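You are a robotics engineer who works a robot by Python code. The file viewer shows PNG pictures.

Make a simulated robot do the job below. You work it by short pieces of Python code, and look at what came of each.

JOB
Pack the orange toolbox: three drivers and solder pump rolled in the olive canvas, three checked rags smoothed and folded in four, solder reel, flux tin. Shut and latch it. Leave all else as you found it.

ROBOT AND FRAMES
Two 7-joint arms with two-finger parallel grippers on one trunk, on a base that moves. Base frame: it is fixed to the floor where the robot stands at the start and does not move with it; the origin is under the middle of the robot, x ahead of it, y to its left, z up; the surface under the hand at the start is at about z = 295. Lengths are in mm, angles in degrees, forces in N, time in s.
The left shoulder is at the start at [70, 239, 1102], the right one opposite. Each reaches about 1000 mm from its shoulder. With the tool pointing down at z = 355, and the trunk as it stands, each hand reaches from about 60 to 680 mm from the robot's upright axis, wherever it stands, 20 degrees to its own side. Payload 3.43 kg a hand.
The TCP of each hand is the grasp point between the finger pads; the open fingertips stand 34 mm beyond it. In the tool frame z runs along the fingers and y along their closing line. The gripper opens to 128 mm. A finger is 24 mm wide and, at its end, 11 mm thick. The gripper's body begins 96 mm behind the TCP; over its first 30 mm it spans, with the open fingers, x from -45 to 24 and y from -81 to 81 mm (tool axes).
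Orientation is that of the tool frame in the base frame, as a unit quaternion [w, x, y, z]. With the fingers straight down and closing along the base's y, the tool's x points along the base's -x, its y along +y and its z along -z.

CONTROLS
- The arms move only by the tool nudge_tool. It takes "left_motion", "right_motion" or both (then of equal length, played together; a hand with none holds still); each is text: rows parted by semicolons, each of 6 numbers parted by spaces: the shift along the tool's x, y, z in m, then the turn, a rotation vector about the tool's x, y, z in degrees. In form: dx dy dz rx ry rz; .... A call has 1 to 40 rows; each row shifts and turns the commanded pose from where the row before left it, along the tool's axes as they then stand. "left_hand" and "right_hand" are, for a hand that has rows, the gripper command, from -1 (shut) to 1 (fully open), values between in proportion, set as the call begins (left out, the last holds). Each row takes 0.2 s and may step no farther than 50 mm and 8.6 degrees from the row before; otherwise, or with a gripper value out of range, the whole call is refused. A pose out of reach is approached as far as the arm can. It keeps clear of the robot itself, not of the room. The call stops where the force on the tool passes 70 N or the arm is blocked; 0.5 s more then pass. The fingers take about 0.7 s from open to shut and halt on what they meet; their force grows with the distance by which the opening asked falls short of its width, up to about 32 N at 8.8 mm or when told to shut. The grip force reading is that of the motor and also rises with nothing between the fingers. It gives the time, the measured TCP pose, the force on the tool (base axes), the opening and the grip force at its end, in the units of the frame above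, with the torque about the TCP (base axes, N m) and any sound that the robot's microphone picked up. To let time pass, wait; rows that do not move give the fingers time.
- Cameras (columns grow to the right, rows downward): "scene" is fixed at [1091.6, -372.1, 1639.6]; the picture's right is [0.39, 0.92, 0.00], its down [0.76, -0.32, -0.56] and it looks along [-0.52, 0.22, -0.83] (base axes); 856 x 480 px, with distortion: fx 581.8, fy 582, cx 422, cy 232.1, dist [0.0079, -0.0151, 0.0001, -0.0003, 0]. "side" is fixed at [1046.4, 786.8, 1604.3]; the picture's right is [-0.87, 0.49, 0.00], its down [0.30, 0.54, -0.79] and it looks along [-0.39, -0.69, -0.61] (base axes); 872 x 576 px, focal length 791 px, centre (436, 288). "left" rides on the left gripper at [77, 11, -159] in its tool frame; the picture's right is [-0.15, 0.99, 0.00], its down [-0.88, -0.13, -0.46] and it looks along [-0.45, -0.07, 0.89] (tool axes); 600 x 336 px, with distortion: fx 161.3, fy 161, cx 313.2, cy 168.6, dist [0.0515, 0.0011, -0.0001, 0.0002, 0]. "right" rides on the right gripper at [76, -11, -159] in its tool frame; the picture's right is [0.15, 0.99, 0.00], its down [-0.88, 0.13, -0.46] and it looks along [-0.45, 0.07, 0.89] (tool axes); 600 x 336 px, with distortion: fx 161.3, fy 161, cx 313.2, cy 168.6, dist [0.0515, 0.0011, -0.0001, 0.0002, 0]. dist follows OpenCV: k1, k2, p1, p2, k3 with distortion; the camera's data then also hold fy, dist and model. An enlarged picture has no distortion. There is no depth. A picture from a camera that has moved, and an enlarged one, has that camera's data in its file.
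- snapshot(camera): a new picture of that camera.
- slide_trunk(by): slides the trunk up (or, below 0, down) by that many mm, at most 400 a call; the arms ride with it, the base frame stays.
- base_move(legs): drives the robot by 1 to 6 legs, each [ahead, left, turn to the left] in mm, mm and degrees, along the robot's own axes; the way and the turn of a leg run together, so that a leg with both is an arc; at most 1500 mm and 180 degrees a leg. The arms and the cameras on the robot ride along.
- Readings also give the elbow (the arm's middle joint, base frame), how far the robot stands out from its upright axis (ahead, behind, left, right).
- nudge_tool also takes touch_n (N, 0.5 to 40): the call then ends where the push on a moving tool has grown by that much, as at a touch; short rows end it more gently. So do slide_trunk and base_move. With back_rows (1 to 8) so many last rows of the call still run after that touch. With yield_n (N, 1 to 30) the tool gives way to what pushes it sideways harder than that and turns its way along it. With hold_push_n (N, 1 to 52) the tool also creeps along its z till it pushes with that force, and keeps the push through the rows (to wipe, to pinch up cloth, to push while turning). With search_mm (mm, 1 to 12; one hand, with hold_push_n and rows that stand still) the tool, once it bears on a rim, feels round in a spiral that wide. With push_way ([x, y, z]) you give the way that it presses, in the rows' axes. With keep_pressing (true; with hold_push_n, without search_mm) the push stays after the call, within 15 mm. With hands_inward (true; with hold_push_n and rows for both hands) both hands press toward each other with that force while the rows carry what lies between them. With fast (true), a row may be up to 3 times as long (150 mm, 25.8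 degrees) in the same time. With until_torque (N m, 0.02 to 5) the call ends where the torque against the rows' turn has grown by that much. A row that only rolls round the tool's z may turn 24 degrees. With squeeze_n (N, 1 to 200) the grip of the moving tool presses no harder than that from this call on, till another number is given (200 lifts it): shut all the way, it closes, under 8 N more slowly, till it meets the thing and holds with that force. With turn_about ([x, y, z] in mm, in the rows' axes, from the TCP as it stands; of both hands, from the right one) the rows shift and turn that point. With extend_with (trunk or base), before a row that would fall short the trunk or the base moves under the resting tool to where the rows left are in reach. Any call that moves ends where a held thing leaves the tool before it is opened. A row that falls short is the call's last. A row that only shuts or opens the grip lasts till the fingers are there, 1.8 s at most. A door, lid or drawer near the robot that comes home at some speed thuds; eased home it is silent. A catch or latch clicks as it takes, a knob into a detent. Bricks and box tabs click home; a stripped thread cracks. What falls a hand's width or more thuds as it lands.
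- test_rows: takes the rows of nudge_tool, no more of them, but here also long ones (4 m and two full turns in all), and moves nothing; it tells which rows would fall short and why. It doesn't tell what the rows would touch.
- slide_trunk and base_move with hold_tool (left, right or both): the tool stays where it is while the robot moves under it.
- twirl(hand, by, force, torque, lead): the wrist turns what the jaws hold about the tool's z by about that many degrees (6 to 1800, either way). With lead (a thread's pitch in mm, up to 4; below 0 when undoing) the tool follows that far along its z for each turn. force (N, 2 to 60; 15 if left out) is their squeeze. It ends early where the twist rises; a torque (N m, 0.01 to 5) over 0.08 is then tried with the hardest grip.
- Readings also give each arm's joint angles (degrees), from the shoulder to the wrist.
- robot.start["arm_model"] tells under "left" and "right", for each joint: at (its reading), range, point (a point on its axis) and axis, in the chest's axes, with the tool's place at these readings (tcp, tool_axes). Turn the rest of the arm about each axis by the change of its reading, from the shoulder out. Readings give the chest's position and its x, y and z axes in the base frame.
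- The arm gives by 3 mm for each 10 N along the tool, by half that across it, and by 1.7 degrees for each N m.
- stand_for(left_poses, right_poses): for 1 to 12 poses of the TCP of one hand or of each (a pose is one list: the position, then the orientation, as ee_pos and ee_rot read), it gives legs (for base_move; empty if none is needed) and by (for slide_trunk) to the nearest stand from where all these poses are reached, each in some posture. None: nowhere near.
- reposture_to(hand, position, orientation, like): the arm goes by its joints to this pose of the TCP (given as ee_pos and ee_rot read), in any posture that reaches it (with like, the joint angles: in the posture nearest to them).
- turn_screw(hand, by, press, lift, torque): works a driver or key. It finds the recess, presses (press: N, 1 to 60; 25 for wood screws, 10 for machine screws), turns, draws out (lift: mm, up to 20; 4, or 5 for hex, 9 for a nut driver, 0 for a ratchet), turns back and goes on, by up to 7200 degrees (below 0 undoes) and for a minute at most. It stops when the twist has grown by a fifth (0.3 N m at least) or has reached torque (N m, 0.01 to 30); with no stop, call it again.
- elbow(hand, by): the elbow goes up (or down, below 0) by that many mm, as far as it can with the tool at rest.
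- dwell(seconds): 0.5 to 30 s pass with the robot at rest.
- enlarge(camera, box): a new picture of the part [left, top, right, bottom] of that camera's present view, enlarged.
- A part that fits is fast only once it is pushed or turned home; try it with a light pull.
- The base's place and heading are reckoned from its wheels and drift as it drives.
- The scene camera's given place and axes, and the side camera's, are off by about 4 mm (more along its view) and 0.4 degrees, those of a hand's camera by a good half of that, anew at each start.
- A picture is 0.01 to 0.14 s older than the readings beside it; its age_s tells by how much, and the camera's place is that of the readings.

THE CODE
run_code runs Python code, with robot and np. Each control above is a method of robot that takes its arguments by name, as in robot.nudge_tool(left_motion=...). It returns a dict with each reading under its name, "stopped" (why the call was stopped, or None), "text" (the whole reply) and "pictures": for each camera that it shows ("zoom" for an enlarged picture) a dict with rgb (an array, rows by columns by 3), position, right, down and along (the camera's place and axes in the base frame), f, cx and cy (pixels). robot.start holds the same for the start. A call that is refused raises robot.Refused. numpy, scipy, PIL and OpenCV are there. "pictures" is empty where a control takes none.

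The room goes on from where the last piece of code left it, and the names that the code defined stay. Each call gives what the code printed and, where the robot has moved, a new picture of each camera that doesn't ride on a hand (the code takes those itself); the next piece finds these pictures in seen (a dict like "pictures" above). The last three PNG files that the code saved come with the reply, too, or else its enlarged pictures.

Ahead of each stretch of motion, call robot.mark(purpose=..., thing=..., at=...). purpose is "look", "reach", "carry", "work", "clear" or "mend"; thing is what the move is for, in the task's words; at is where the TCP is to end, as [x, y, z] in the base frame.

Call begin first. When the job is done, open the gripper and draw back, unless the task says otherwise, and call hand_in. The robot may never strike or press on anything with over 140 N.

Request:
begin()

```text
The code runs in /workdir/runs/start0.
time: 0.0
left_ee_pos: [538.7, 232.9, 930.7]
left_ee_rot: [-0.001, 0.0, 1.0, 0.001]
left_wrist_force: [0.0, 0.0, 0.0]
left_torque: [0.0, 0.0, 0.0]
left_gripper_width: 128.1
left_finger_force: 0.2
left_joint angles: [73.8, 42.3, -56.5, 115.5, 88.3, -115.2, 69.3]
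left_elbow: [397.0, 506.9, 1026.0]
right_ee_pos: [412.7, -534.6, 934.2]
right_ee_rot: [0.0, 0.001, 1.0, 0.001]
right_wrist_force: [0.0, 0.0, 0.0]
right_torque: [0.0, 0.0, 0.0]
right_gripper_width: 128.1
right_finger_force: 0.0
right_joint angles: [54.2, 89.4, -42.1, 118.4, -84.5, 100.6, -150.5]
right_elbow: [106.0, -668.0, 1106.0]
trunk travel left (down, up): [-582.0, 358.0]
robot x, y, heading: [2.3, 0.8, -0.1]
stands out: [590.0, 300.0, 590.0, 740.0]
chest position: [3.4, -1.1, 1101.7]
chest axes: [[1.0, 0.0, -0.0031], [0.0, 1.0, 0.001], [0.0031, -0.001, 1.0]]
at 0 s; pictures: scene, side
```

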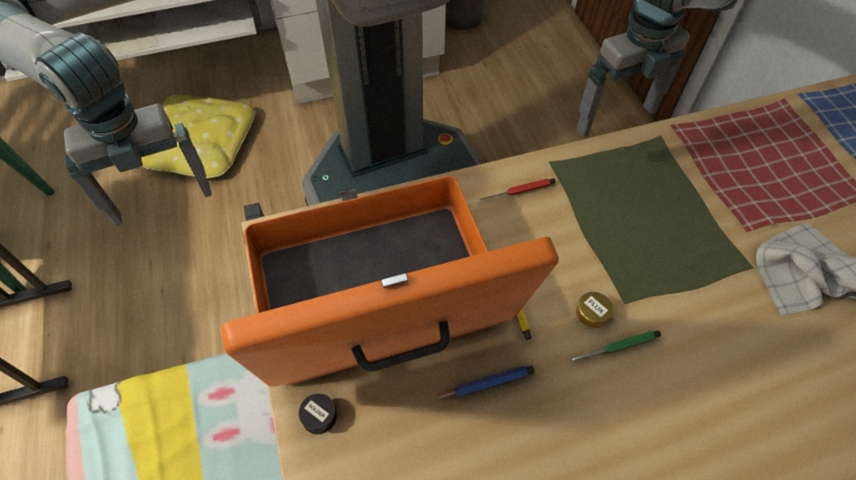

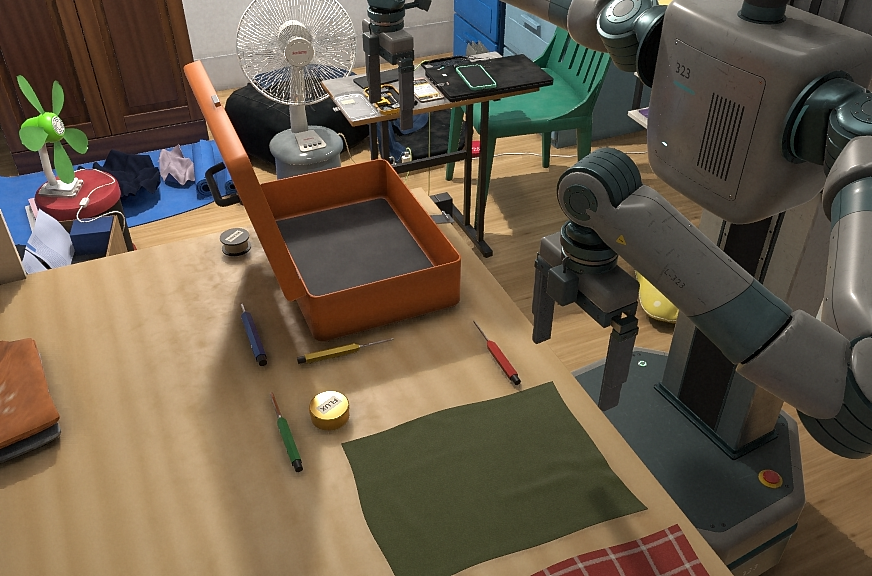

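```python
import numpy as np, cv2, json
from PIL import Image
print(robot.start.keys())
print(robot.start['text'])
print(json.dumps(robot.start['arm_model'], default=str))
for k,v in robot.start['pictures'].items():
    print(k,{a:b for a,b in v.items() if a!='rgb'})
def save(p,name,scale=1):
    im=Image.fromarray(p['rgb'])
    if scale!=1: im=im.resize((int(im.width*scale),int(im.height*scale)),Image.LANCZOS)
    im.save(name)
L=robot.snapshot(camera='left'); R=robot.snapshot(camera='right')
print(L.keys()); print(L['text'])
for k,v in L['pictures'].items():
    print(k,{a:b for a,b in v.items() if a!='rgb'})
save(L['pictures']['left'],'l.png',2); save(R['pictures']['right'],'r.png',2)
```

```text
dict_keys(['stopped', 'text', 'time', 'left_ee_pos', 'left_ee_rot', 'left_wrist_force', 'left_torque', 'left_gripper_width', 'left_finger_force', 'left_joint angles', 'left_elbow', 'right_ee_pos', 'right_ee_rot', 'right_wrist_force', 'right_torque', 'right_gripper_width', 'right_finger_force', 'right_joint angles', 'right_elbow', 'trunk travel left (down, up)', 'robot x, y, heading', 'stands out', 'chest position', 'chest axes', 'pictures', 'arm_model'])
time: 0.0
left_ee_pos: [538.7, 232.9, 930.7]
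left_ee_rot: [-0.001, 0.0, 1.0, 0.001]
left_wrist_force: [0.0, 0.0, 0.0]
left_torque: [0.0, 0.0, 0.0]
left_gripper_width: 128.1
left_finger_force: 0.2
left_joint angles: [73.8, 42.3, -56.5, 115.5, 88.3, -115.2, 69.3]
left_elbow: [397.0, 506.9, 1026.0]
right_ee_pos: [412.7, -534.6, 934.2]
right_ee_rot: [0.0, 0.001, 1.0, 0.001]
right_wrist_force: [0.0, 0.0, 0.0]
right_torque: [0.0, 0.0, 0.0]
right_gripper_width: 128.1
right_finger_force: 0.0
right_joint angles: [54.2, 89.4, -42.1, 118.4, -84.5, 100.6, -150.5]
right_elbow: [106.0, -668.0, 1106.0]
trunk travel left (down, up): [-582.0, 358.0]
robot x, y, heading: [2.3, 0.8, -0.1]
stands out: [590.0, 300.0, 590.0, 740.0]
chest position: [3.4, -1.1, 1101.7]
chest axes: [[1.0, 0.0, -0.0031], [0.0, 1.0, 0.001], [0.0031, -0.001, 1.0]]
{"left": {"at": [73.8, 42.27, -56.49, 115.46, 88.26, -115.21, 69.29], "range": [[-66.0, 170.0], [-23.0, 147.0], [-147.0, 147.0], [2.0, 144.0], [-164.0, 164.0], [-115.0, 115.0], [-172.0, 172.0]], "point": [[66.6, 164.4, 0.4], [66.6, 240.5, 0.3], [158.0, 327.0, -26.0], [393.9, 508.5, -75.2], [458.8, 428.5, -29.8], [531.7, 235.0, 68.2], [532.0, 234.9, 13.2]], "axis": [[0.0, -1.0, 0.001], [0.276, 0.001, 0.9612], [-0.7113, -0.6724, 0.2049], [0.1269, -0.4095, -0.9035], [-0.3186, 0.8457, -0.4281], [-0.9351, -0.3544, -0.0043], [-0.0049, 0.0007, 1.0]], "slides": [false, false, false, false, false, false, false], "tcp": [532.9, 234.8, -167.8], "tool_axes": [[-1.0, -0.0009, -0.0049], [-0.0009, 1.0, -0.0007], [0.0049, -0.0007, -1.0]]}, "right": {"at": [54.23, 89.39, -42.12, 118.42, -84.55, 100.64, -150.53], "range": [[-66.0, 170.0], [-23.0, 147.0], [-147.0, 147.0], [2.0, 144.0], [-164.0, 164.0], [-115.0, 115.0], [-172.0, 172.0]], "point": [[66.6, -162.2, 0.7], [66.6, -238.3, 0.8], [67.7, -366.9, 0.1], [102.2, -666.5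, 5.5], [209.7, -643.1, 29.1], [405.5, -532.7, 72.5], [405.8, -532.7, 17.5]], "axis": [[0.0, -1.0, 0.001], [-0.582, -0.0008, -0.8132], [0.0087, -0.9999, -0.0052], [-0.2127, -0.007, 0.9771], [0.8552, 0.4824, 0.1896], [-0.4908, 0.8713, -0.0034], [0.0061, -0.0004, -1.0]], "slides": [false, false, false, false, false, false, false], "tcp": [406.9, -532.8, -163.5], "tool_axes": [[-1.0, 0.0014, -0.0061], [0.0014, 1.0, -0.0004], [0.0061, -0.0004, -1.0]]}}
scene {'position': array([1091.6, -372.1, 1639.6]), 'right': array([0.3917, 0.9201, 0.    ]), 'down': array([ 0.7612, -0.3241, -0.5617]), 'along': array([-0.5168,  0.22  , -0.8273]), 'f': 581.8, 'cx': 422.0, 'cy': 232.1, 'fy': 582.0, 'dist': array([ 0.0079, -0.0151,  0.0001, -0.0003,  0.    ]), 'model': 'radial', 'age_s': 0.056}
right {'position': array([ 337. , -545.8, 1094.8]), 'right': array([-0.1462,  0.9892,  0.0011]), 'down': array([0.8808, 0.1298, 0.4555]), 'along': array([ 0.4505,  0.0675, -0.8903]), 'f': 161.3, 'cx': 313.2, 'cy': 168.6, 'fy': 161.0, 'dist': array([ 0.0515,  0.0011, -0.0001,  0.0002,  0.    ]), 'model': 'radial', 'age_s': 0.036}
left {'position': array([ 463.1,  243.9, 1089.8]), 'right': array([1.443e-01, 9.896e-01, 5.000e-04]), 'down': array([ 0.8814, -0.1288,  0.4543]), 'along': array([ 0.4496, -0.0651, -0.8909]), 'f': 161.3, 'cx': 313.2, 'cy': 168.6, 'fy': 161.0, 'dist': array([ 0.0515,  0.0011, -0.0001,  0.0002,  0.    ]), 'model': 'radial', 'age_s': 0.029}
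side {'position': array([1046.4,  786.8, 1604.3]), 'right': array([-0.8721,  0.4894,  0.    ]), 'down': array([ 0.3009,  0.5362, -0.7886]), 'along': array([-0.3859, -0.6877, -0.6149]), 'f': 791.3, 'cx': 436.0, 'cy': 288.0, 'age_s': 0.07}
dict_keys(['stopped', 'text', 'taken', 'pictures'])
taken
left {'position': array([ 463.1,  243.9, 1089.8]), 'right': array([1.443e-01, 9.896e-01, 5.000e-04]), 'down': array([ 0.8814, -0.1288,  0.4543]), 'along': array([ 0.4496, -0.0651, -0.8909]), 'f': 161.3, 'cx': 313.2, 'cy': 168.6, 'fy': 161.0, 'dist': array([ 0.0515,  0.0011, -0.0001,  0.0002,  0.    ]), 'model': 'radial', 'age_s': 0.029}
at 0 s; pictures: l.png, r.png
```

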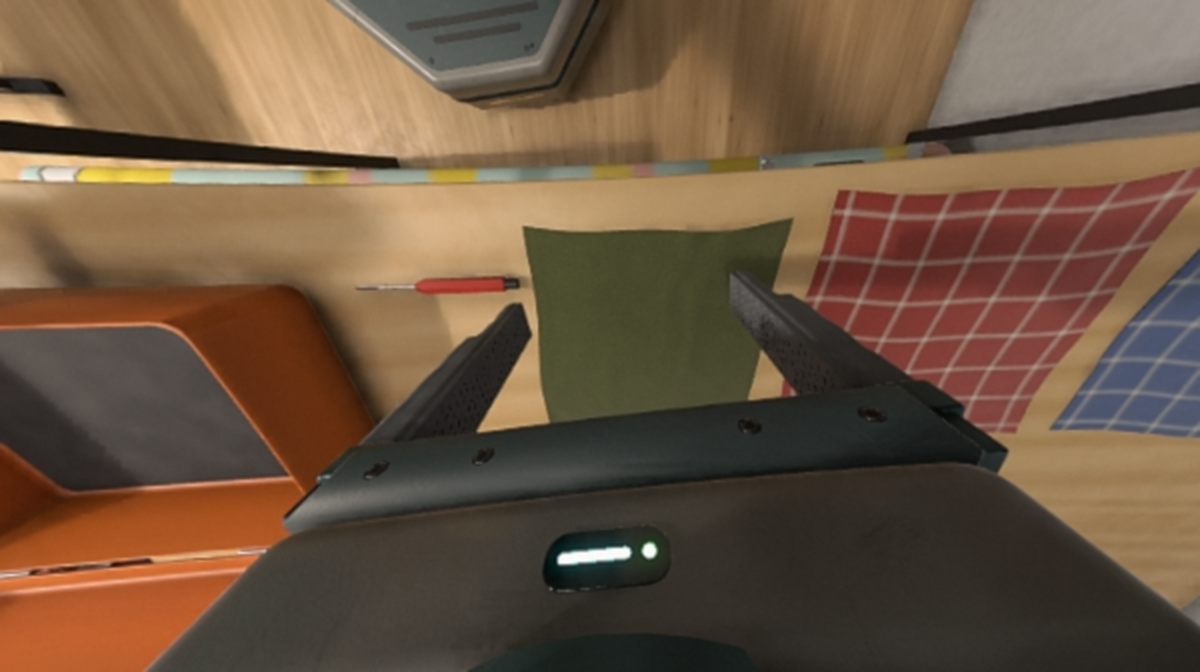

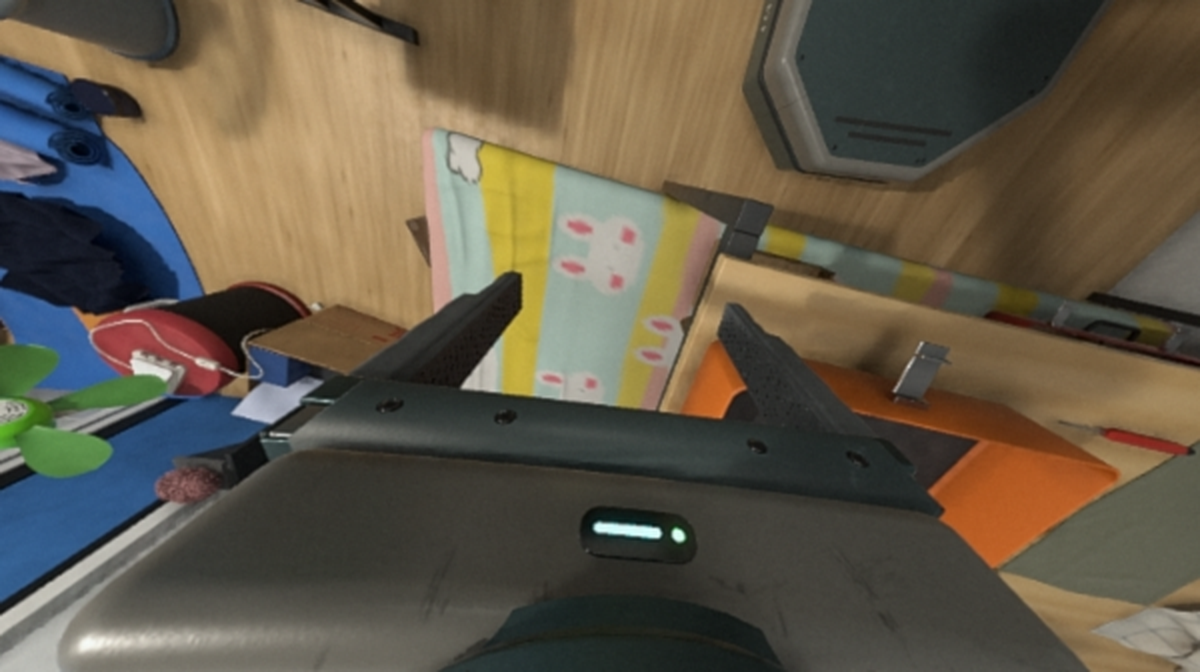

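```python
def zoom(cam,box,name=None):
    r=robot.enlarge(camera=cam,box=[int(b) for b in box]); p=r['pictures']['zoom']
    if name: save(p,name)
    return p
z1=zoom('scene',[200,150,600,450],'a.png'); z2=zoom('scene',[520,60,856,360],'b.png'); z3=zoom('side',[160,40,520,380],'c.png')
for z in (z1,z2,z3): print(z['rgb'].shape,{a:b for a,b in z.items() if a!='rgb'})
```

```text
(479, 856, 3) {'position': array([1091.6, -372.1, 1639.6]), 'right': array([0.3917, 0.9201, 0.    ]), 'down': array([ 0.7612, -0.3241, -0.5617]), 'along': array([-0.5168,  0.22  , -0.8273]), 'f': 930.1, 'cx': 462.9, 'cy': 131.1, 'age_s': 0.056}
(479, 856, 3) {'position': array([1091.6, -372.1, 1639.6]), 'right': array([0.3917, 0.9201, 0.    ]), 'down': array([ 0.7612, -0.3241, -0.5617]), 'along': array([-0.5168,  0.22  , -0.8273]), 'f': 928.0, 'cx': 144.3, 'cy': 274.8, 'age_s': 0.056}
(576, 872, 3) {'position': array([1046.4,  786.8, 1604.3]), 'right': array([-0.8721,  0.4894,  0.    ]), 'down': array([ 0.3009,  0.5362, -0.7886]), 'along': array([-0.3859, -0.6877, -0.6149]), 'f': 1340.5, 'cx': 598.6, 'cy': 420.1, 'age_s': 0.07}
at 0 s; pictures: a.png, b.png, c.png
```

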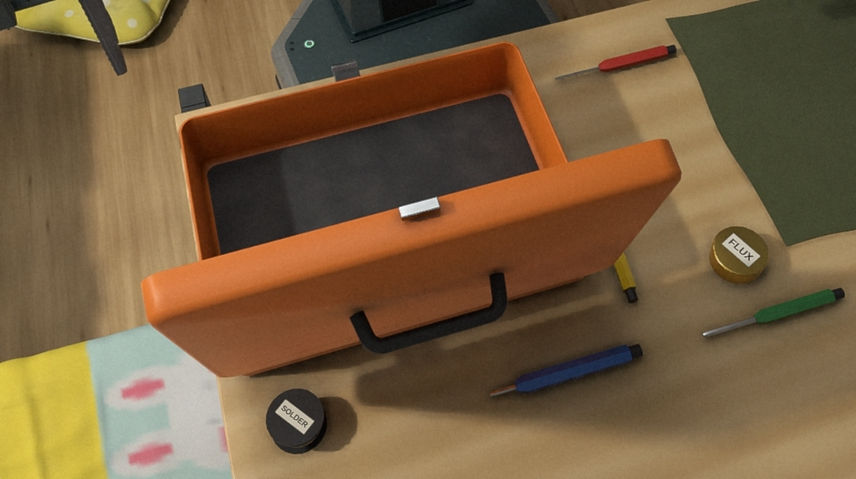

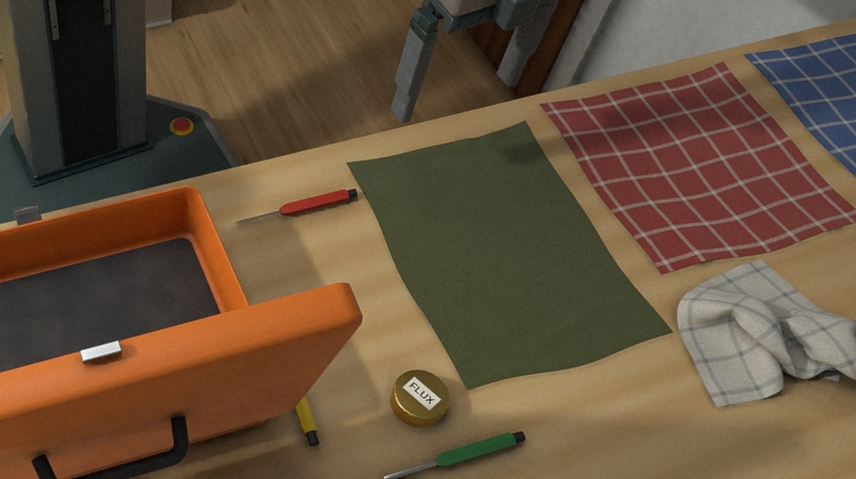

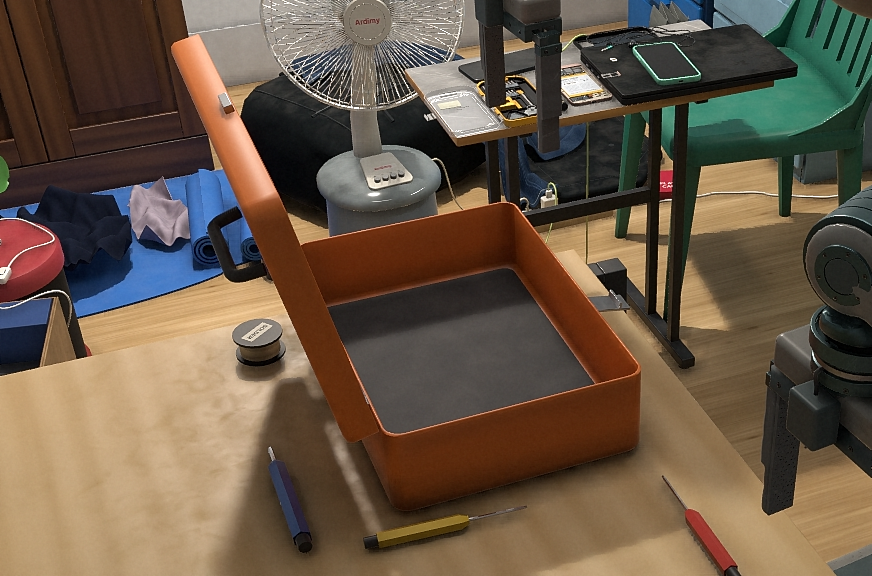

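```python
def cammat(p):
    R=np.array([p['right'],p['down'],p['along']],float)
    U,S,Vt=np.linalg.svd(R); R=U@Vt
    K=np.array([[p['f'],0,p['cx']],[0,p.get('fy',p['f']),p['cy']],[0,0,1]],float)
    d=np.array(p.get('dist',np.zeros(5)),float)
    return R,K,d,np.array(p['position'],float)
def ray(p,uv):
    R,K,d,o=cammat(p)
    x=cv2.undistortPointsIter(np.array([[uv]],float),K,d,None,None,(3,100,1e-9))[0,0]
    v=R.T@np.array([x[0],x[1],1]); return o,v/np.linalg.norm(v)
def onz(p,uv,z):
    o,v=ray(p,uv); return o+v*(z-o[2])/v[2]
def proj(p,X):
    R,K,d,o=cammat(p); X=np.atleast_2d(np.array(X,float))
    c=(X-o)@R.T
    uv,_=cv2.projectPoints(c,np.zeros(3),np.zeros(3),K,d); return uv[:,0,:]
def tri(*obs):
    A=np.zeros((3,3));b=np.zeros(3);rs=[]
    for p,uv in obs:
        o,v=ray(p,uv);M=np.eye(3)-np.outer(v,v);A+=M;b+=M@o;rs.append((M,o))
    X=np.linalg.solve(A,b); return X.round(1),[round(float(np.linalg.norm(M@(X-o))),1) for M,o in rs]
np.set_printoptions(suppress=True,precision=1,linewidth=160)
S0=robot.start['pictures']['scene'];D0=robot.start['pictures']['side'];L0=L['pictures']['left'];R0=R['pictures']['right']
print('canvas',tri((z2,(347,163)),(D0,(553,381)),(L0,(262,113))))
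print(tri((z2,(526,122)),(D0,(647,511)),(L0,(396,109))))
print(tri((z2,(468,389)),(D0,(342,444))))
print('red',tri((z2,(541,104)),(D0,(678,525)),(L0,(419,95))))
print('redtip',tri((z1,(556,78)),(z3,(663,475))))
print('bluetip',tri((z1,(490,395)),(z3,(270,447))))
print('box corner',tri((z1,(513,45)),(z3,(638,370))),tri((z1,(183,122)),(z3,(514,204))))
print('lid',tri((z1,(420,207)),(z3,(226,102))))
print('solder',tri((z1,(295,416)),(z3,(257,332))))
print('flux',tri((z1,(740,247)),(D0,(329,405))))
za=zoom('side',[400,170,500,240],'a.png'); zb=zoom('scene',[720,80,856,340],'b.png'); zc=zoom('right',[410,150,510,220],'c.png')
```

```text
canvas (array([494.8, 147.4, 782.5]), [5.7, 4.4, 1.7])
(array([524.5, 387.9, 779.9]), [5.0, 3.1, 3.4])
(array([813.6, 106.6, 784.3]), [4.4, 4.4])
red (array([507.1, 422.9, 781.7]), [5.1, 3.7, 3.5])
redtip (array([529.6, -18.1, 790.6]), [4.7, 4.7])
bluetip (array([ 837.5, -238.8,  791.1]), [5.1, 5.1])
box corner (array([525.4, -74.9, 873.5]), [5.5, 5.5]) (array([ 481. , -422.8,  867.8]), [5.9, 5.9])
lid (array([ 807.6, -282.3, 1121.9]), [3.2, 3.2])
solder (array([ 791.7, -410. ,  807.7]), [4.6, 4.6])
flux (array([804.9,  50.3, 804.9]), [2.6, 2.6])
at 0 s; pictures: a.png, b.png, c.png
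```

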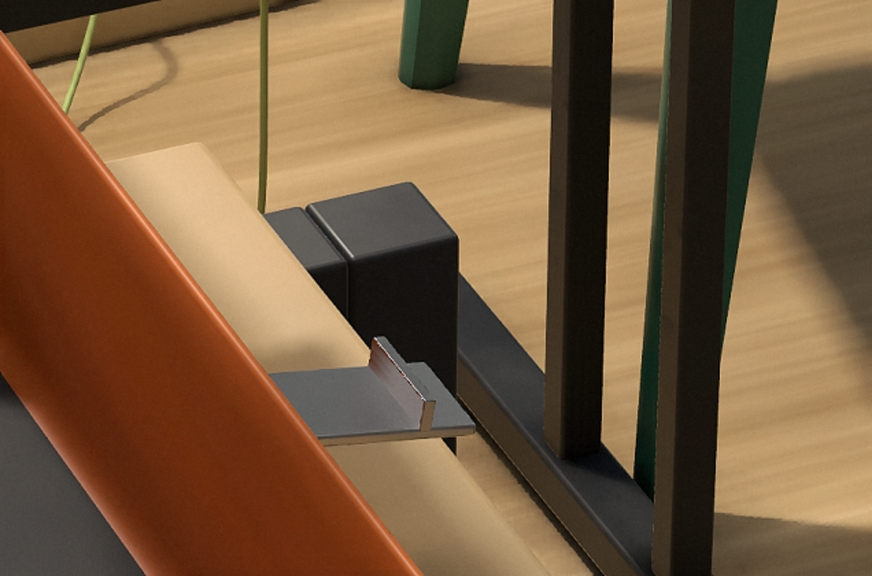

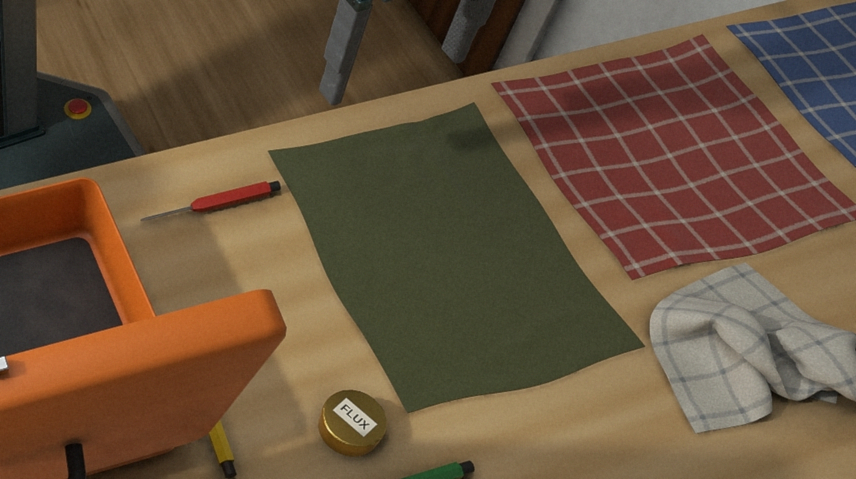

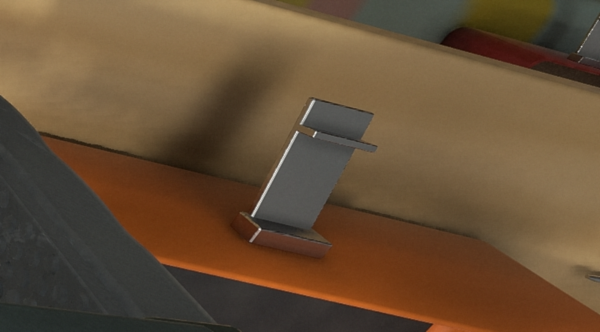

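```python
def ortho(p,x0,x1,y0,y1,z=780,s=1.0,grid=50,lab=True):
    # picture: x up (ahead), y to the left
    xs=np.arange(x1,x0,-1/s); ys=np.arange(y1,y0,-1/s)
    X,Y=np.meshgrid(xs,ys,indexing='ij')
    R,K,d,o=cammat(p)
    c=(np.stack([X,Y,np.full_like(X,z)],-1)-o)@R.T
    x=c[...,0]/c[...,2];y=c[...,1]/c[...,2];r2=x*x+y*y
    k=1+d[0]*r2+d[1]*r2*r2+d[4]*r2**3
    u=K[0,0]*(x*k+2*d[2]*x*y+d[3]*(r2+2*x*x))+K[0,2]; v=K[1,1]*(y*k+d[2]*(r2+2*y*y)+2*d[3]*x*y)+K[1,2]
    bad=(c[...,2]<1)|((r2>3)&(d[1]<0)); u[bad]=-10
    im=cv2.remap(p['rgb'],u.astype(np.float32),v.astype(np.float32),cv2.INTER_CUBIC)
    if grid:
        ov=im.copy()
        for gx in range(int(np.ceil(x0/grid))*grid,int(x1)+1,grid):
            r=int(round((x1-gx)*s)); cv2.line(ov,(0,r),(im.shape[1],r),(0,255,255),1)
        for gy in range(int(np.ceil(y0/grid))*grid,int(y1)+1,grid):
            cc=int(round((y1-gy)*s)); cv2.line(ov,(cc,0),(cc,im.shape[0]),(0,255,255),1)
        im=cv2.addWeighted(im,0.75,ov,0.25,0)
        if lab:
            for gx in range(int(np.ceil(x0/grid))*grid,int(x1)+1,grid):
                r=int(round((x1-gx)*s)); cv2.putText(im,str(gx),(2,r-2),0,0.4,(255,255,0),1)
            for gy in range(int(np.ceil(y0/grid))*grid,int(y1)+1,grid):
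                cc=int(round((y1-gy)*s)); cv2.putText(im,str(gy),(cc+2,12),0,0.4,(255,255,0),1)
    return im
def sv(im,name): Image.fromarray(im).save(name)
sv(ortho(S0,400,1200,-500,1100,s=0.9),'a.png');sv(ortho(D0,400,1400,-500,700,s=0.9),'b.png');sv(ortho(L0,400,1200,-500,1400,s=0.8),'c.png')
```

```text
at 0 s; pictures: a.png, b.png, c.png
```

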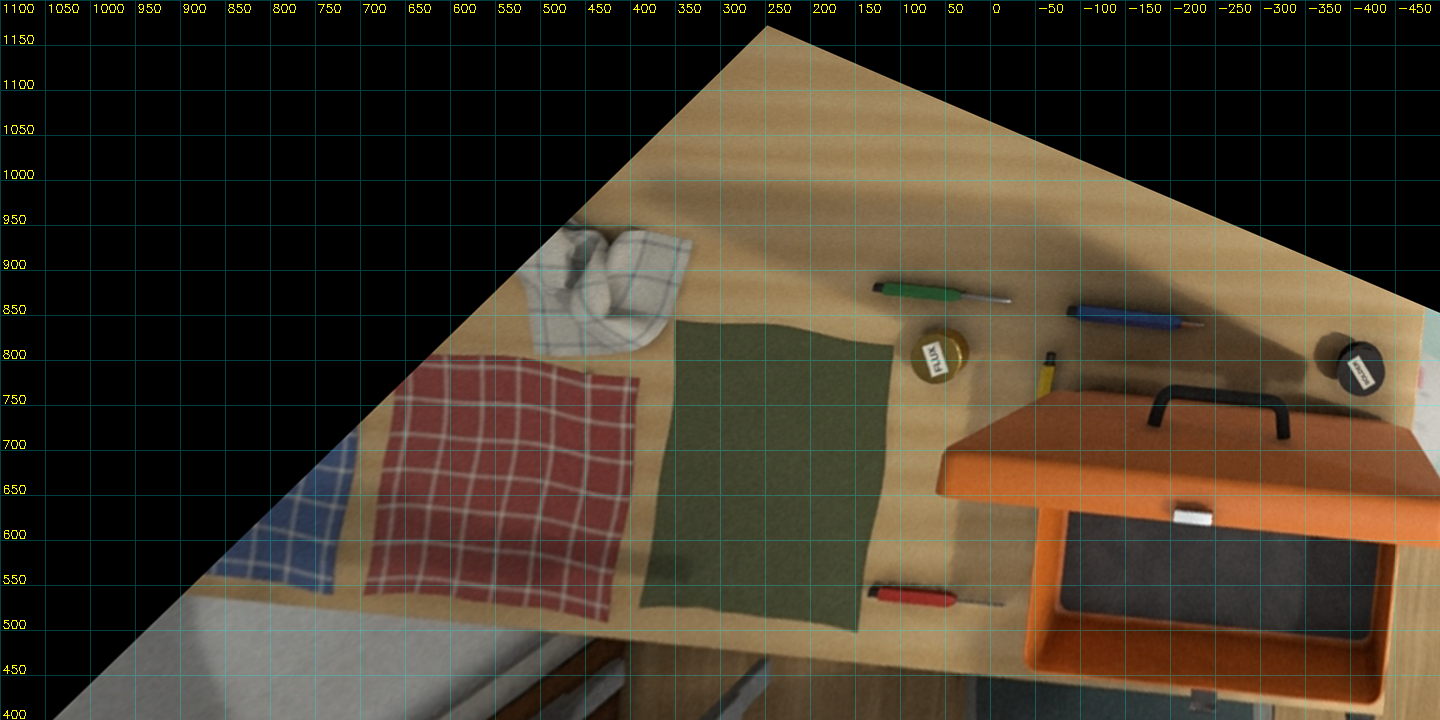

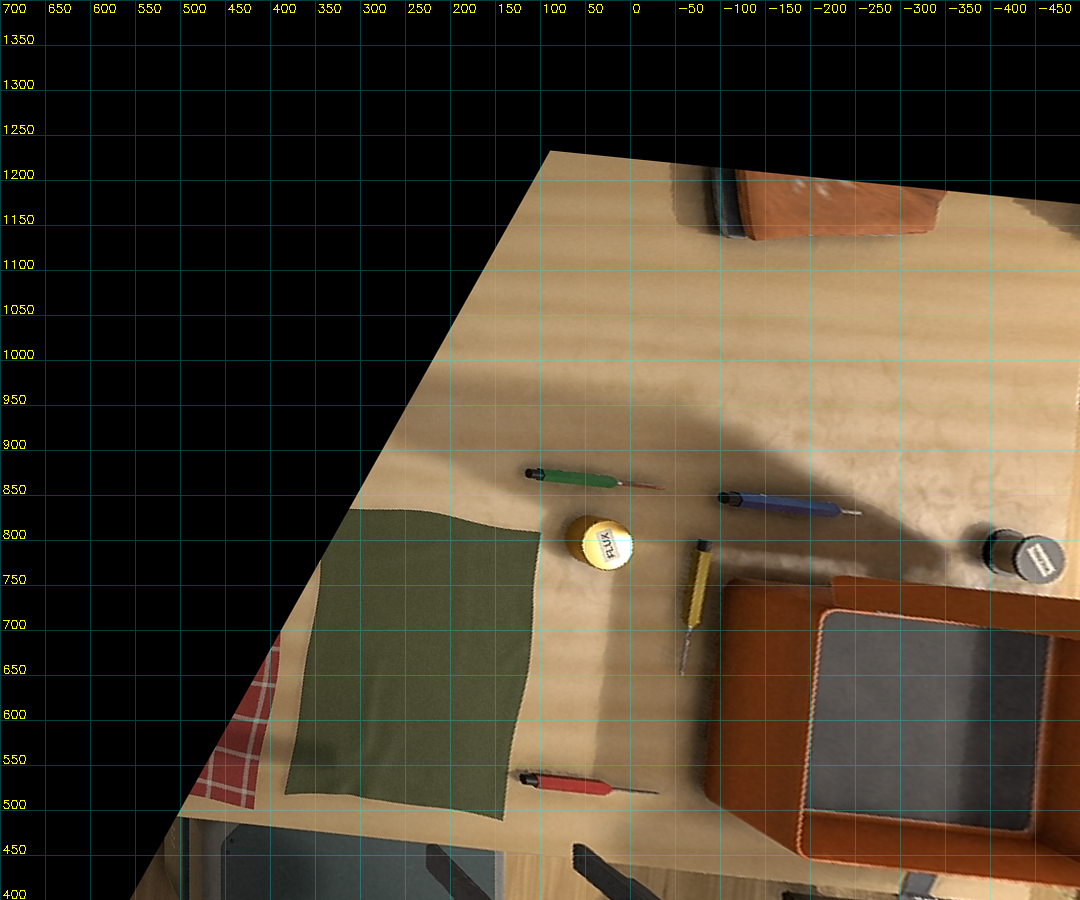

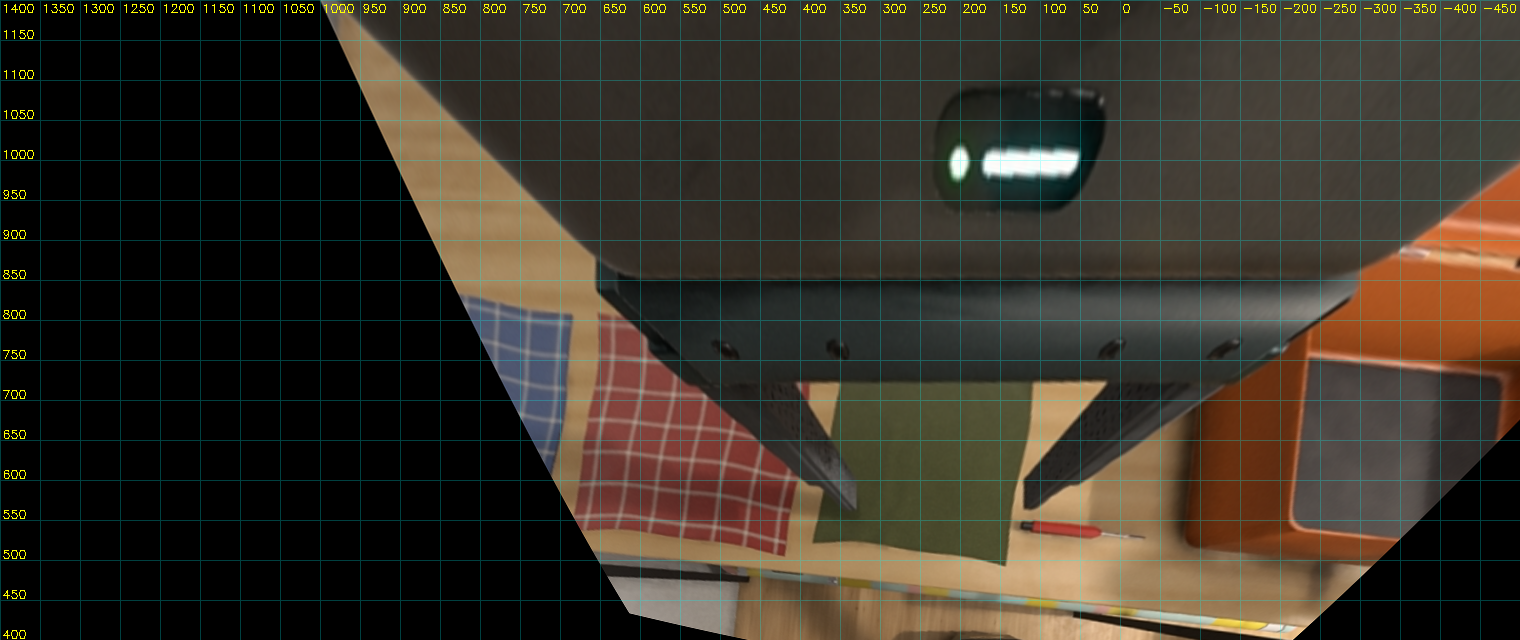

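```python
import time
def mark_pts(p,pts,col=(255,0,255)):
    im=p['rgb'].copy()
    for uv in proj(p,pts):
        if np.all(np.abs(uv)<1e4): cv2.circle(im,(int(round(uv[0])),int(round(uv[1]))),2,col,-1)
    return im
from scipy.spatial.transform import Rotation as Ro
def q2R(q): return Ro.from_quat([q[1],q[2],q[3],q[0]]).as_matrix()
def R2q(R):
    q=Ro.from_matrix(R).as_quat(); return [float(q[3]),float(q[0]),float(q[1]),float(q[2])]
def tips(r,h):
    P=np.array(r[h+'_ee_pos']);Rm=q2R(r[h+'_ee_rot']);w=r[h+'_gripper_width']/2
    return np.array([P+Rm@np.array([a,s*(w+b),34]) for s in(-1,1) for a in(-12,12) for b in(0,11)])
st=robot.start
t1=zoom('scene',[560,60,700,140]);t2=zoom('scene',[90,160,230,240]);t3=zoom('side',[510,310,660,420]);t4=zoom('side',[350,60,450,140])
sv(np.vstack([mark_pts(t1,tips(st,'left')),mark_pts(t2,tips(st,'right'))]),'a.png')
sv(np.vstack([mark_pts(t3,tips(st,'left')),mark_pts(t4,tips(st,'right'))]),'b.png')
t5=zoom('left',[220,80,420,200]); sv(mark_pts(t5,tips(st,'left')),'c.png')
print(proj(t1,tips(st,'left')),proj(t2,tips(st,'right')),proj(t3,tips(st,'left')),proj(t4,tips(st,'right')),proj(t5,tips(st,'left')))
```

```text
[[165.3 446.5]
 [132.7 457.4]
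 [121.4 391.3]
 [ 89.1 402. ]
 [533.7 322.6]
 [564.4 312.3]
 [486.7 270.3]
 [517.2 260.2]] [[190.1 358.7]
 [146.2 372.2]
 [179.  290.3]
 [135.7 303.4]
 [684.2 206.1]
 [725.3 193.4]
 [667.  141.7]
 [707.6 129.3]] [[168.  190.7]
 [143.2 165.5]
 [245.3 159.7]
 [220.2 134.9]
 [484.6 513.3]
 [514.5 543.8]
 [565.9 476.4]
 [596.1 506.3]] [[219.7 328.7]
 [203.2 314.3]
 [295.4 311. ]
 [278.6 296.8]
 [423.8 507.3]
 [442.4 523.6]
 [502.6 487.6]
 [521.5 503.7]] [[153.7 242. ]
 [131.5 244.9]
 [139.3 195.5]
 [116.1 198.8]
 [423.2 206.4]
 [447.4 203.2]
 [423.1 155.9]
 [448.6 152.4]]
at 0 s; pictures: a.png, b.png, c.png
```

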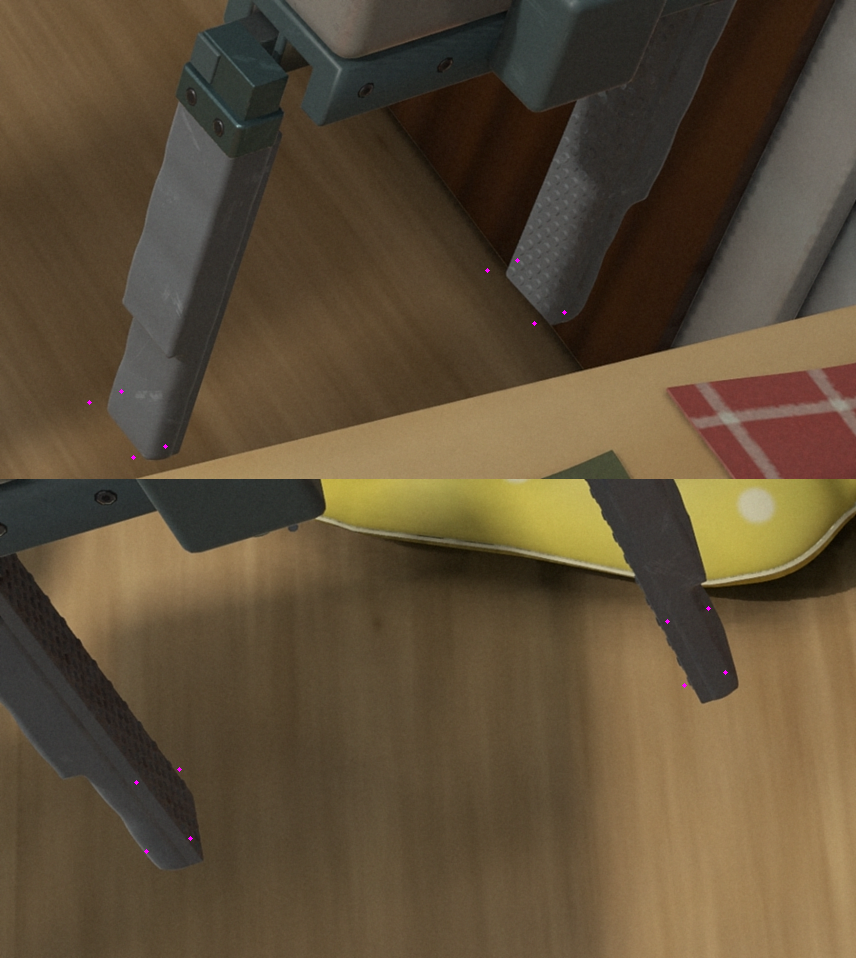

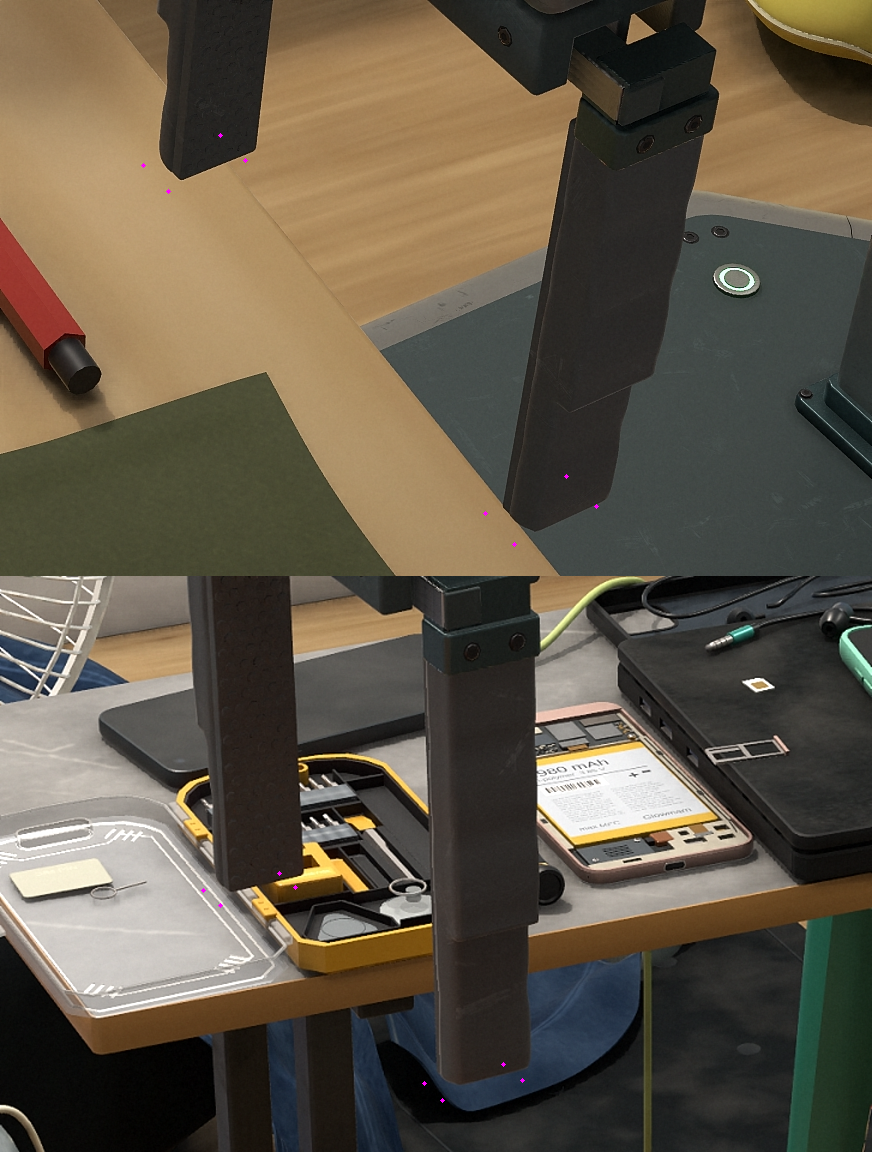

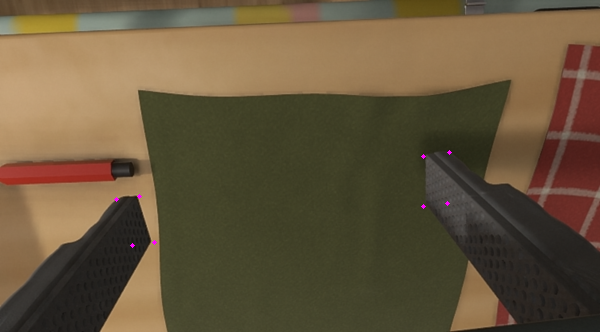

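```python
from scipy.optimize import least_squares
TL=tips(st,'left');TR=tips(st,'right')
known=[('scene',t1,TL[0],(179,453)),('scene',t1,TL[4],(551,324)),('scene',t1,TL[6],(506,274)),
('scene',t2,TR[0],(203,380)),('scene',t2,TR[2],(193,315)),('scene',t2,TR[4],(702,224)),
('side',t3,TL[0],(181,180)),('side',t3,TL[2],(256,150)),('side',t3,TL[4],(503,508)),
('side',t4,TR[0],(232,315)),('side',t4,TR[2],(303,299)),
('left',t5,TL[0],(151,242)),('left',t5,TL[2],(138,196)),('left',t5,TL[4],(426,205)),('left',t5,TL[6],(426,156))]
free=[([('scene',z2,(347,162.5)),('side',t3,(267,372)),('left',t5,(138.5,90.5))],True),
([('scene',t1,(613,450.5)),('side',D0,(647,511)),('left',t5,(511,80))],True),
([('scene',z2,(468,389)),('side',D0,(342,444))],True),
([('scene',t1,(667,388)),('side',D0,(678,525)),('left',t5,(569,44))],True),
([('scene',z1,(556,78)),('side',z3,(663,475)),('left',L0,(178,144))],False),
([('scene',z1,(490,395)),('side',z3,(270,447))],False),
([('scene',z1,(295,416)),('side',z3,(257,332))],False)]
COR={k:np.zeros(6) for k in('scene','side','left','right')}
def fixcam(p,c):
    q=dict(p);R,K,d,o=cammat(p)
    R2=Ro.from_rotvec(np.radians(c[3:])).as_matrix()@R
    q['right'],q['down'],q['along']=R2; q['position']=o+R.T@c[:3]; return q
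names=['scene','side','left']
def res(x):
    C={n:x[6*i:6*i+6] for i,n in enumerate(names)};zt=x[18];P=x[19:].reshape(-1,3);r=[]
    for n in names:
        sp,sr=((4,0.4) if n!='left' else (2,0.25)); r+=list(C[n][:3]/np.array([sp,sp,sp*1.6]))+list(C[n][3:]/sr)
    for n,p,X,uv in known:
        d=np.linalg.norm(X-p['position']); r+=list((proj(fixcam(p,C[n]),X)[0]-uv)*d/p['f']/1.0)
    for (obs,ont),X in zip(free,P):
        for n,p,uv in obs:
            d=np.linalg.norm(X-p['position']); r+=list((proj(fixcam(p,C[n]),X)[0]-uv)*d/p['f']/0.8)
        if ont: r.append((X[2]-zt)/0.5)
    return np.array(r)
x0=np.r_[np.zeros(18),780,np.concatenate([tri(*[(p,uv) for n,p,uv in o])[0] for o,_ in free])]
sol=least_squares(res,x0); print(sol.x[:18].reshape(3,6).round(2).tolist(),sol.x[18]);print(sol.x[19:].reshape(-1,3));print(sol.fun)
for i,n in enumerate(names): COR[n]=sol.x[6*i:6*i+6].copy()
def snap(cam): return fixcam(robot.snapshot(camera=cam)['pictures'][cam],COR[cam])
def zoom(cam,box,name=None):
    r=robot.enlarge(camera=cam,box=[int(b) for b in box]); p=fixcam(r['pictures']['zoom'],COR[cam])
    if name: save(p,name)
    return p
b1=zoom('side',[170,50,330,350],'a.png');b2=zoom('side',[220,200,480,380],'b.png');b3=zoom('scene',[210,160,570,400],'c.png')
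```

```text
[[-1.41, -0.9, 3.03, -0.16, 0.21, -0.31], [-2.0, 1.08, 3.19, 0.07, 0.05, -0.01], [-0.49, 0.03, 1.69, 0.0, -0.13, -0.07]] 780.0039743253544
[[ 494.2  145.   780.2]
 [ 523.5  385.9  779.8]
 [ 811.6  103.2  780.1]
 [ 506.3  420.3  779.9]
 [ 527.5  -21.2  787.9]
 [ 835.1 -242.1  787.6]
 [ 789.1 -413.2  804.7]]
[-0.4 -0.2  0.5 -0.4  0.5 -0.8 -0.5  0.3  0.5  0.2  0.1 -0.  -0.2  0.   0.5  0.  -0.5 -0.3  1.2 -0.4  0.4  0.4 -0.5 -0.3  0.6  0.4  0.2 -0.6 -1.   0.5 -0.
  0.5  0.6  0.3 -0.9 -0.6 -0.5 -0.   0.9 -0.5  0.8  0.   0.  -0.4 -0.8  0.4 -0.8 -0.5 -0.5 -0.3 -0.5  1.  -0.1 -0.2  0.4  0.4  0.8  1.3 -1.3  0.1  0.7 -0.5
 -0.4 -0.4 -0.4  0.6  0.2  0.   0.1 -0.6 -0.2  0.5 -0.3 -0.1 -0.4 -0.5 -0.1  0.5 -0.   0.2 -0.2 -0.4 -0.4  0.3  0.2  0.5  0.5 -0.3]
at 0 s; pictures: a.png, b.png, c.png
```

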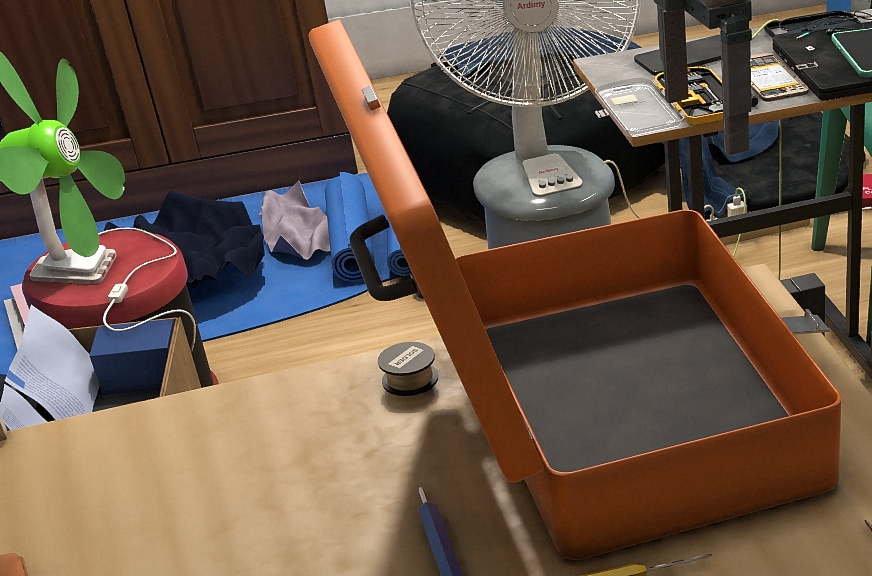

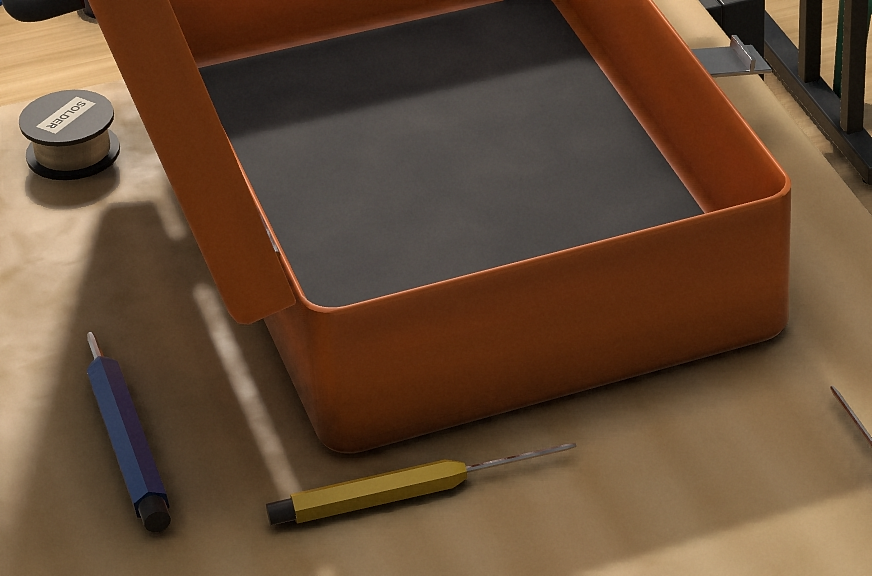

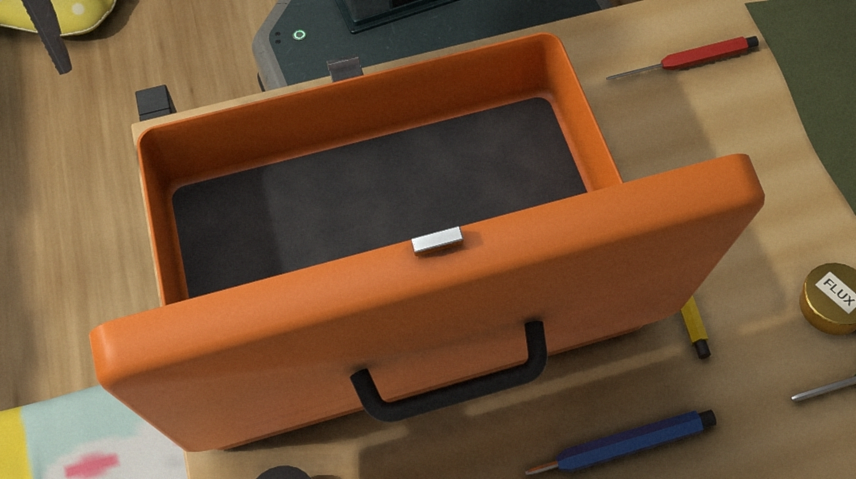

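```python
S=snap('scene');D=snap('side')
e1=onz(b3,(131,126),780);e2=onz(fixcam(t1,COR['scene']),(855,306),780);print(e1,e2)
TH=-np.degrees(np.arctan2(e2[0]-e1[0],e2[1]-e1[1]));print('theta',TH)
def Rz(a): return Ro.from_euler('z',a,degrees=True).as_matrix()
RT=Rz(TH)
def T(X): return (np.array(X,float)@RT)   # world->table
def W(X): return (np.array(X,float)@RT.T)
print('edge',T(e1),T(e2))
for n,uv in dict(a=(345,453),b=(560,402),c=(786,337),d=(290,380)).items(): print(n,T(onz(b2,uv,780)))
for zz in (865,870,875):
    print(zz,'rim front',T(onz(b3,(250,101),zz)),T(onz(b3,(500,41),zz)),T(onz(b1,(760,287),zz)),T(onz(b1,(830,382),zz)))
    print(' left',T(onz(b3,(590,105),zz)),T(onz(b2,(560,253),zz)),' right',T(onz(b3,(150,230),zz)),T(onz(b1,(570,234),zz)),'back',T(onz(b2,(290,283),zz)))
print('lid keeper',T(tri((b3,(437,238)),(b1,(370,96)))[0]))
print('lid corners',T(tri((b3,(103,380)),(b1,(309,37)))[0]),T(tri((b3,(762,197)),(b1,(392,212)))[0]),T(tri((b3,(747,157)),(b1,(428,200)))[0]))
print('handle',T(tri((b3,(378,412)),(b1,(357,238)))[0]),T(tri((b3,(535,372)),(b1,(378,292)))[0]))
print('yellow',T(onz(b2,(268,514),788)),T(onz(b2,(466,470),788)),T(onz(b2,(576,445),788)),T(onz(b3,(703,354),788)))
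print('blue',T(tri((b2,(156,519)),(b3,(715,417)))[0]),T(tri((b2,(90,333)),(b3,(527,471)))[0]))
za_=fixcam(za,COR['side']);zc_=zc
print('latch',tri((za_,(475,430)),(zc,(373,113))),tri((za_,(424,402)),(zc,(377,146))),tri((za_,(375,338)),(zc,(315,131))))
print(T(tri((za_,(475,430)),(zc,(373,113)))[0]),T(tri((za_,(375,338)),(zc,(315,131)))[0]))
def orthoT(p,u0,u1,v0,v1,z=780,s=1.0,grid=50):
    q=dict(p)
    for k in('position','right','down','along'): q[k]=T(p[k])
    return ortho(q,u0,u1,v0,v1,z,s,grid)
g=zoom('scene',[400,150,720,420]); h=zoom('side',[220,290,560,490])
sv(orthoT(g,480,900,-160,260,z=788,s=2,grid=20),'a.png');sv(orthoT(h,480,900,-160,260,z=788,s=2,grid=20),'b.png')
```

```text
[ 400.6 -438.1  780. ] [499.8 503.7 780. ]
theta -6.013033225814576
edge [ 444.3 -393.7  780. ] [444.3 553.3 780. ]
a [761.3 -22.3 780. ]
b [652.2 -16.6 780. ]
c [527.9 -18.6 780. ]
d [770.7 -86.  780. ]
865 rim front [ 515.5 -282.8  865. ] [516.5 -66.4 865. ] [ 515.6 -221.2  865. ] [518.9 -57.9 865. ]
 left [603.6 -16.1 865. ] [645.6 -25.3 865. ]  right [ 614.3 -378.7  865. ] [ 647.9 -384.1  865. ] back [770.8 -53.8 865. ]
870 rim front [ 519.4 -282.6  870. ] [520.5 -67.7 870. ] [ 518.6 -213.6  870. ] [521.9 -51.5 870. ]
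 left [606.9 -17.7 870. ] [647.7 -19.  870. ]  right [ 617.5 -377.9  870. ] [ 650.  -375.5  870. ] back [772.1 -47.4 870. ]
875 rim front [ 523.3 -282.4  875. ] [524.4 -68.9 875. ] [ 521.6 -206.1  875. ] [524.9 -45.  875. ]
 left [610.3 -19.2 875. ] [649.8 -12.8 875. ]  right [ 620.8 -377.1  875. ] [ 652.1 -366.8  875. ] back [773.4 -41.  875. ]
lid keeper [ 831.8 -198.7 1120.4]
lid corners [ 850.7 -374.3 1102.6] [ 853.2  -27.3 1113.7] [ 829.3  -26.1 1117.7]
handle [ 856.5 -248.2  980.2] [ 859.4 -152.2  983. ]
yellow [808.6  13.4 788. ] [713.8  21.  788. ] [659.3  25.  788. ] [807.1   9.8 788. ]
blue [857.9  -2.2 789.5] [ 855.5 -151.6  788.9]
latch (array([ 440.7, -231.8,  825.4]), [0.5, 0.5]) (array([ 451.2, -233.7,  835.1]), [0.6, 0.6]) (array([ 448.2, -261.1,  835.1]), [0.2, 0.2])
[ 462.6 -184.4  825.4] [ 473.1 -212.7  835.1]
at 0 s; pictures: a.png, b.png
```

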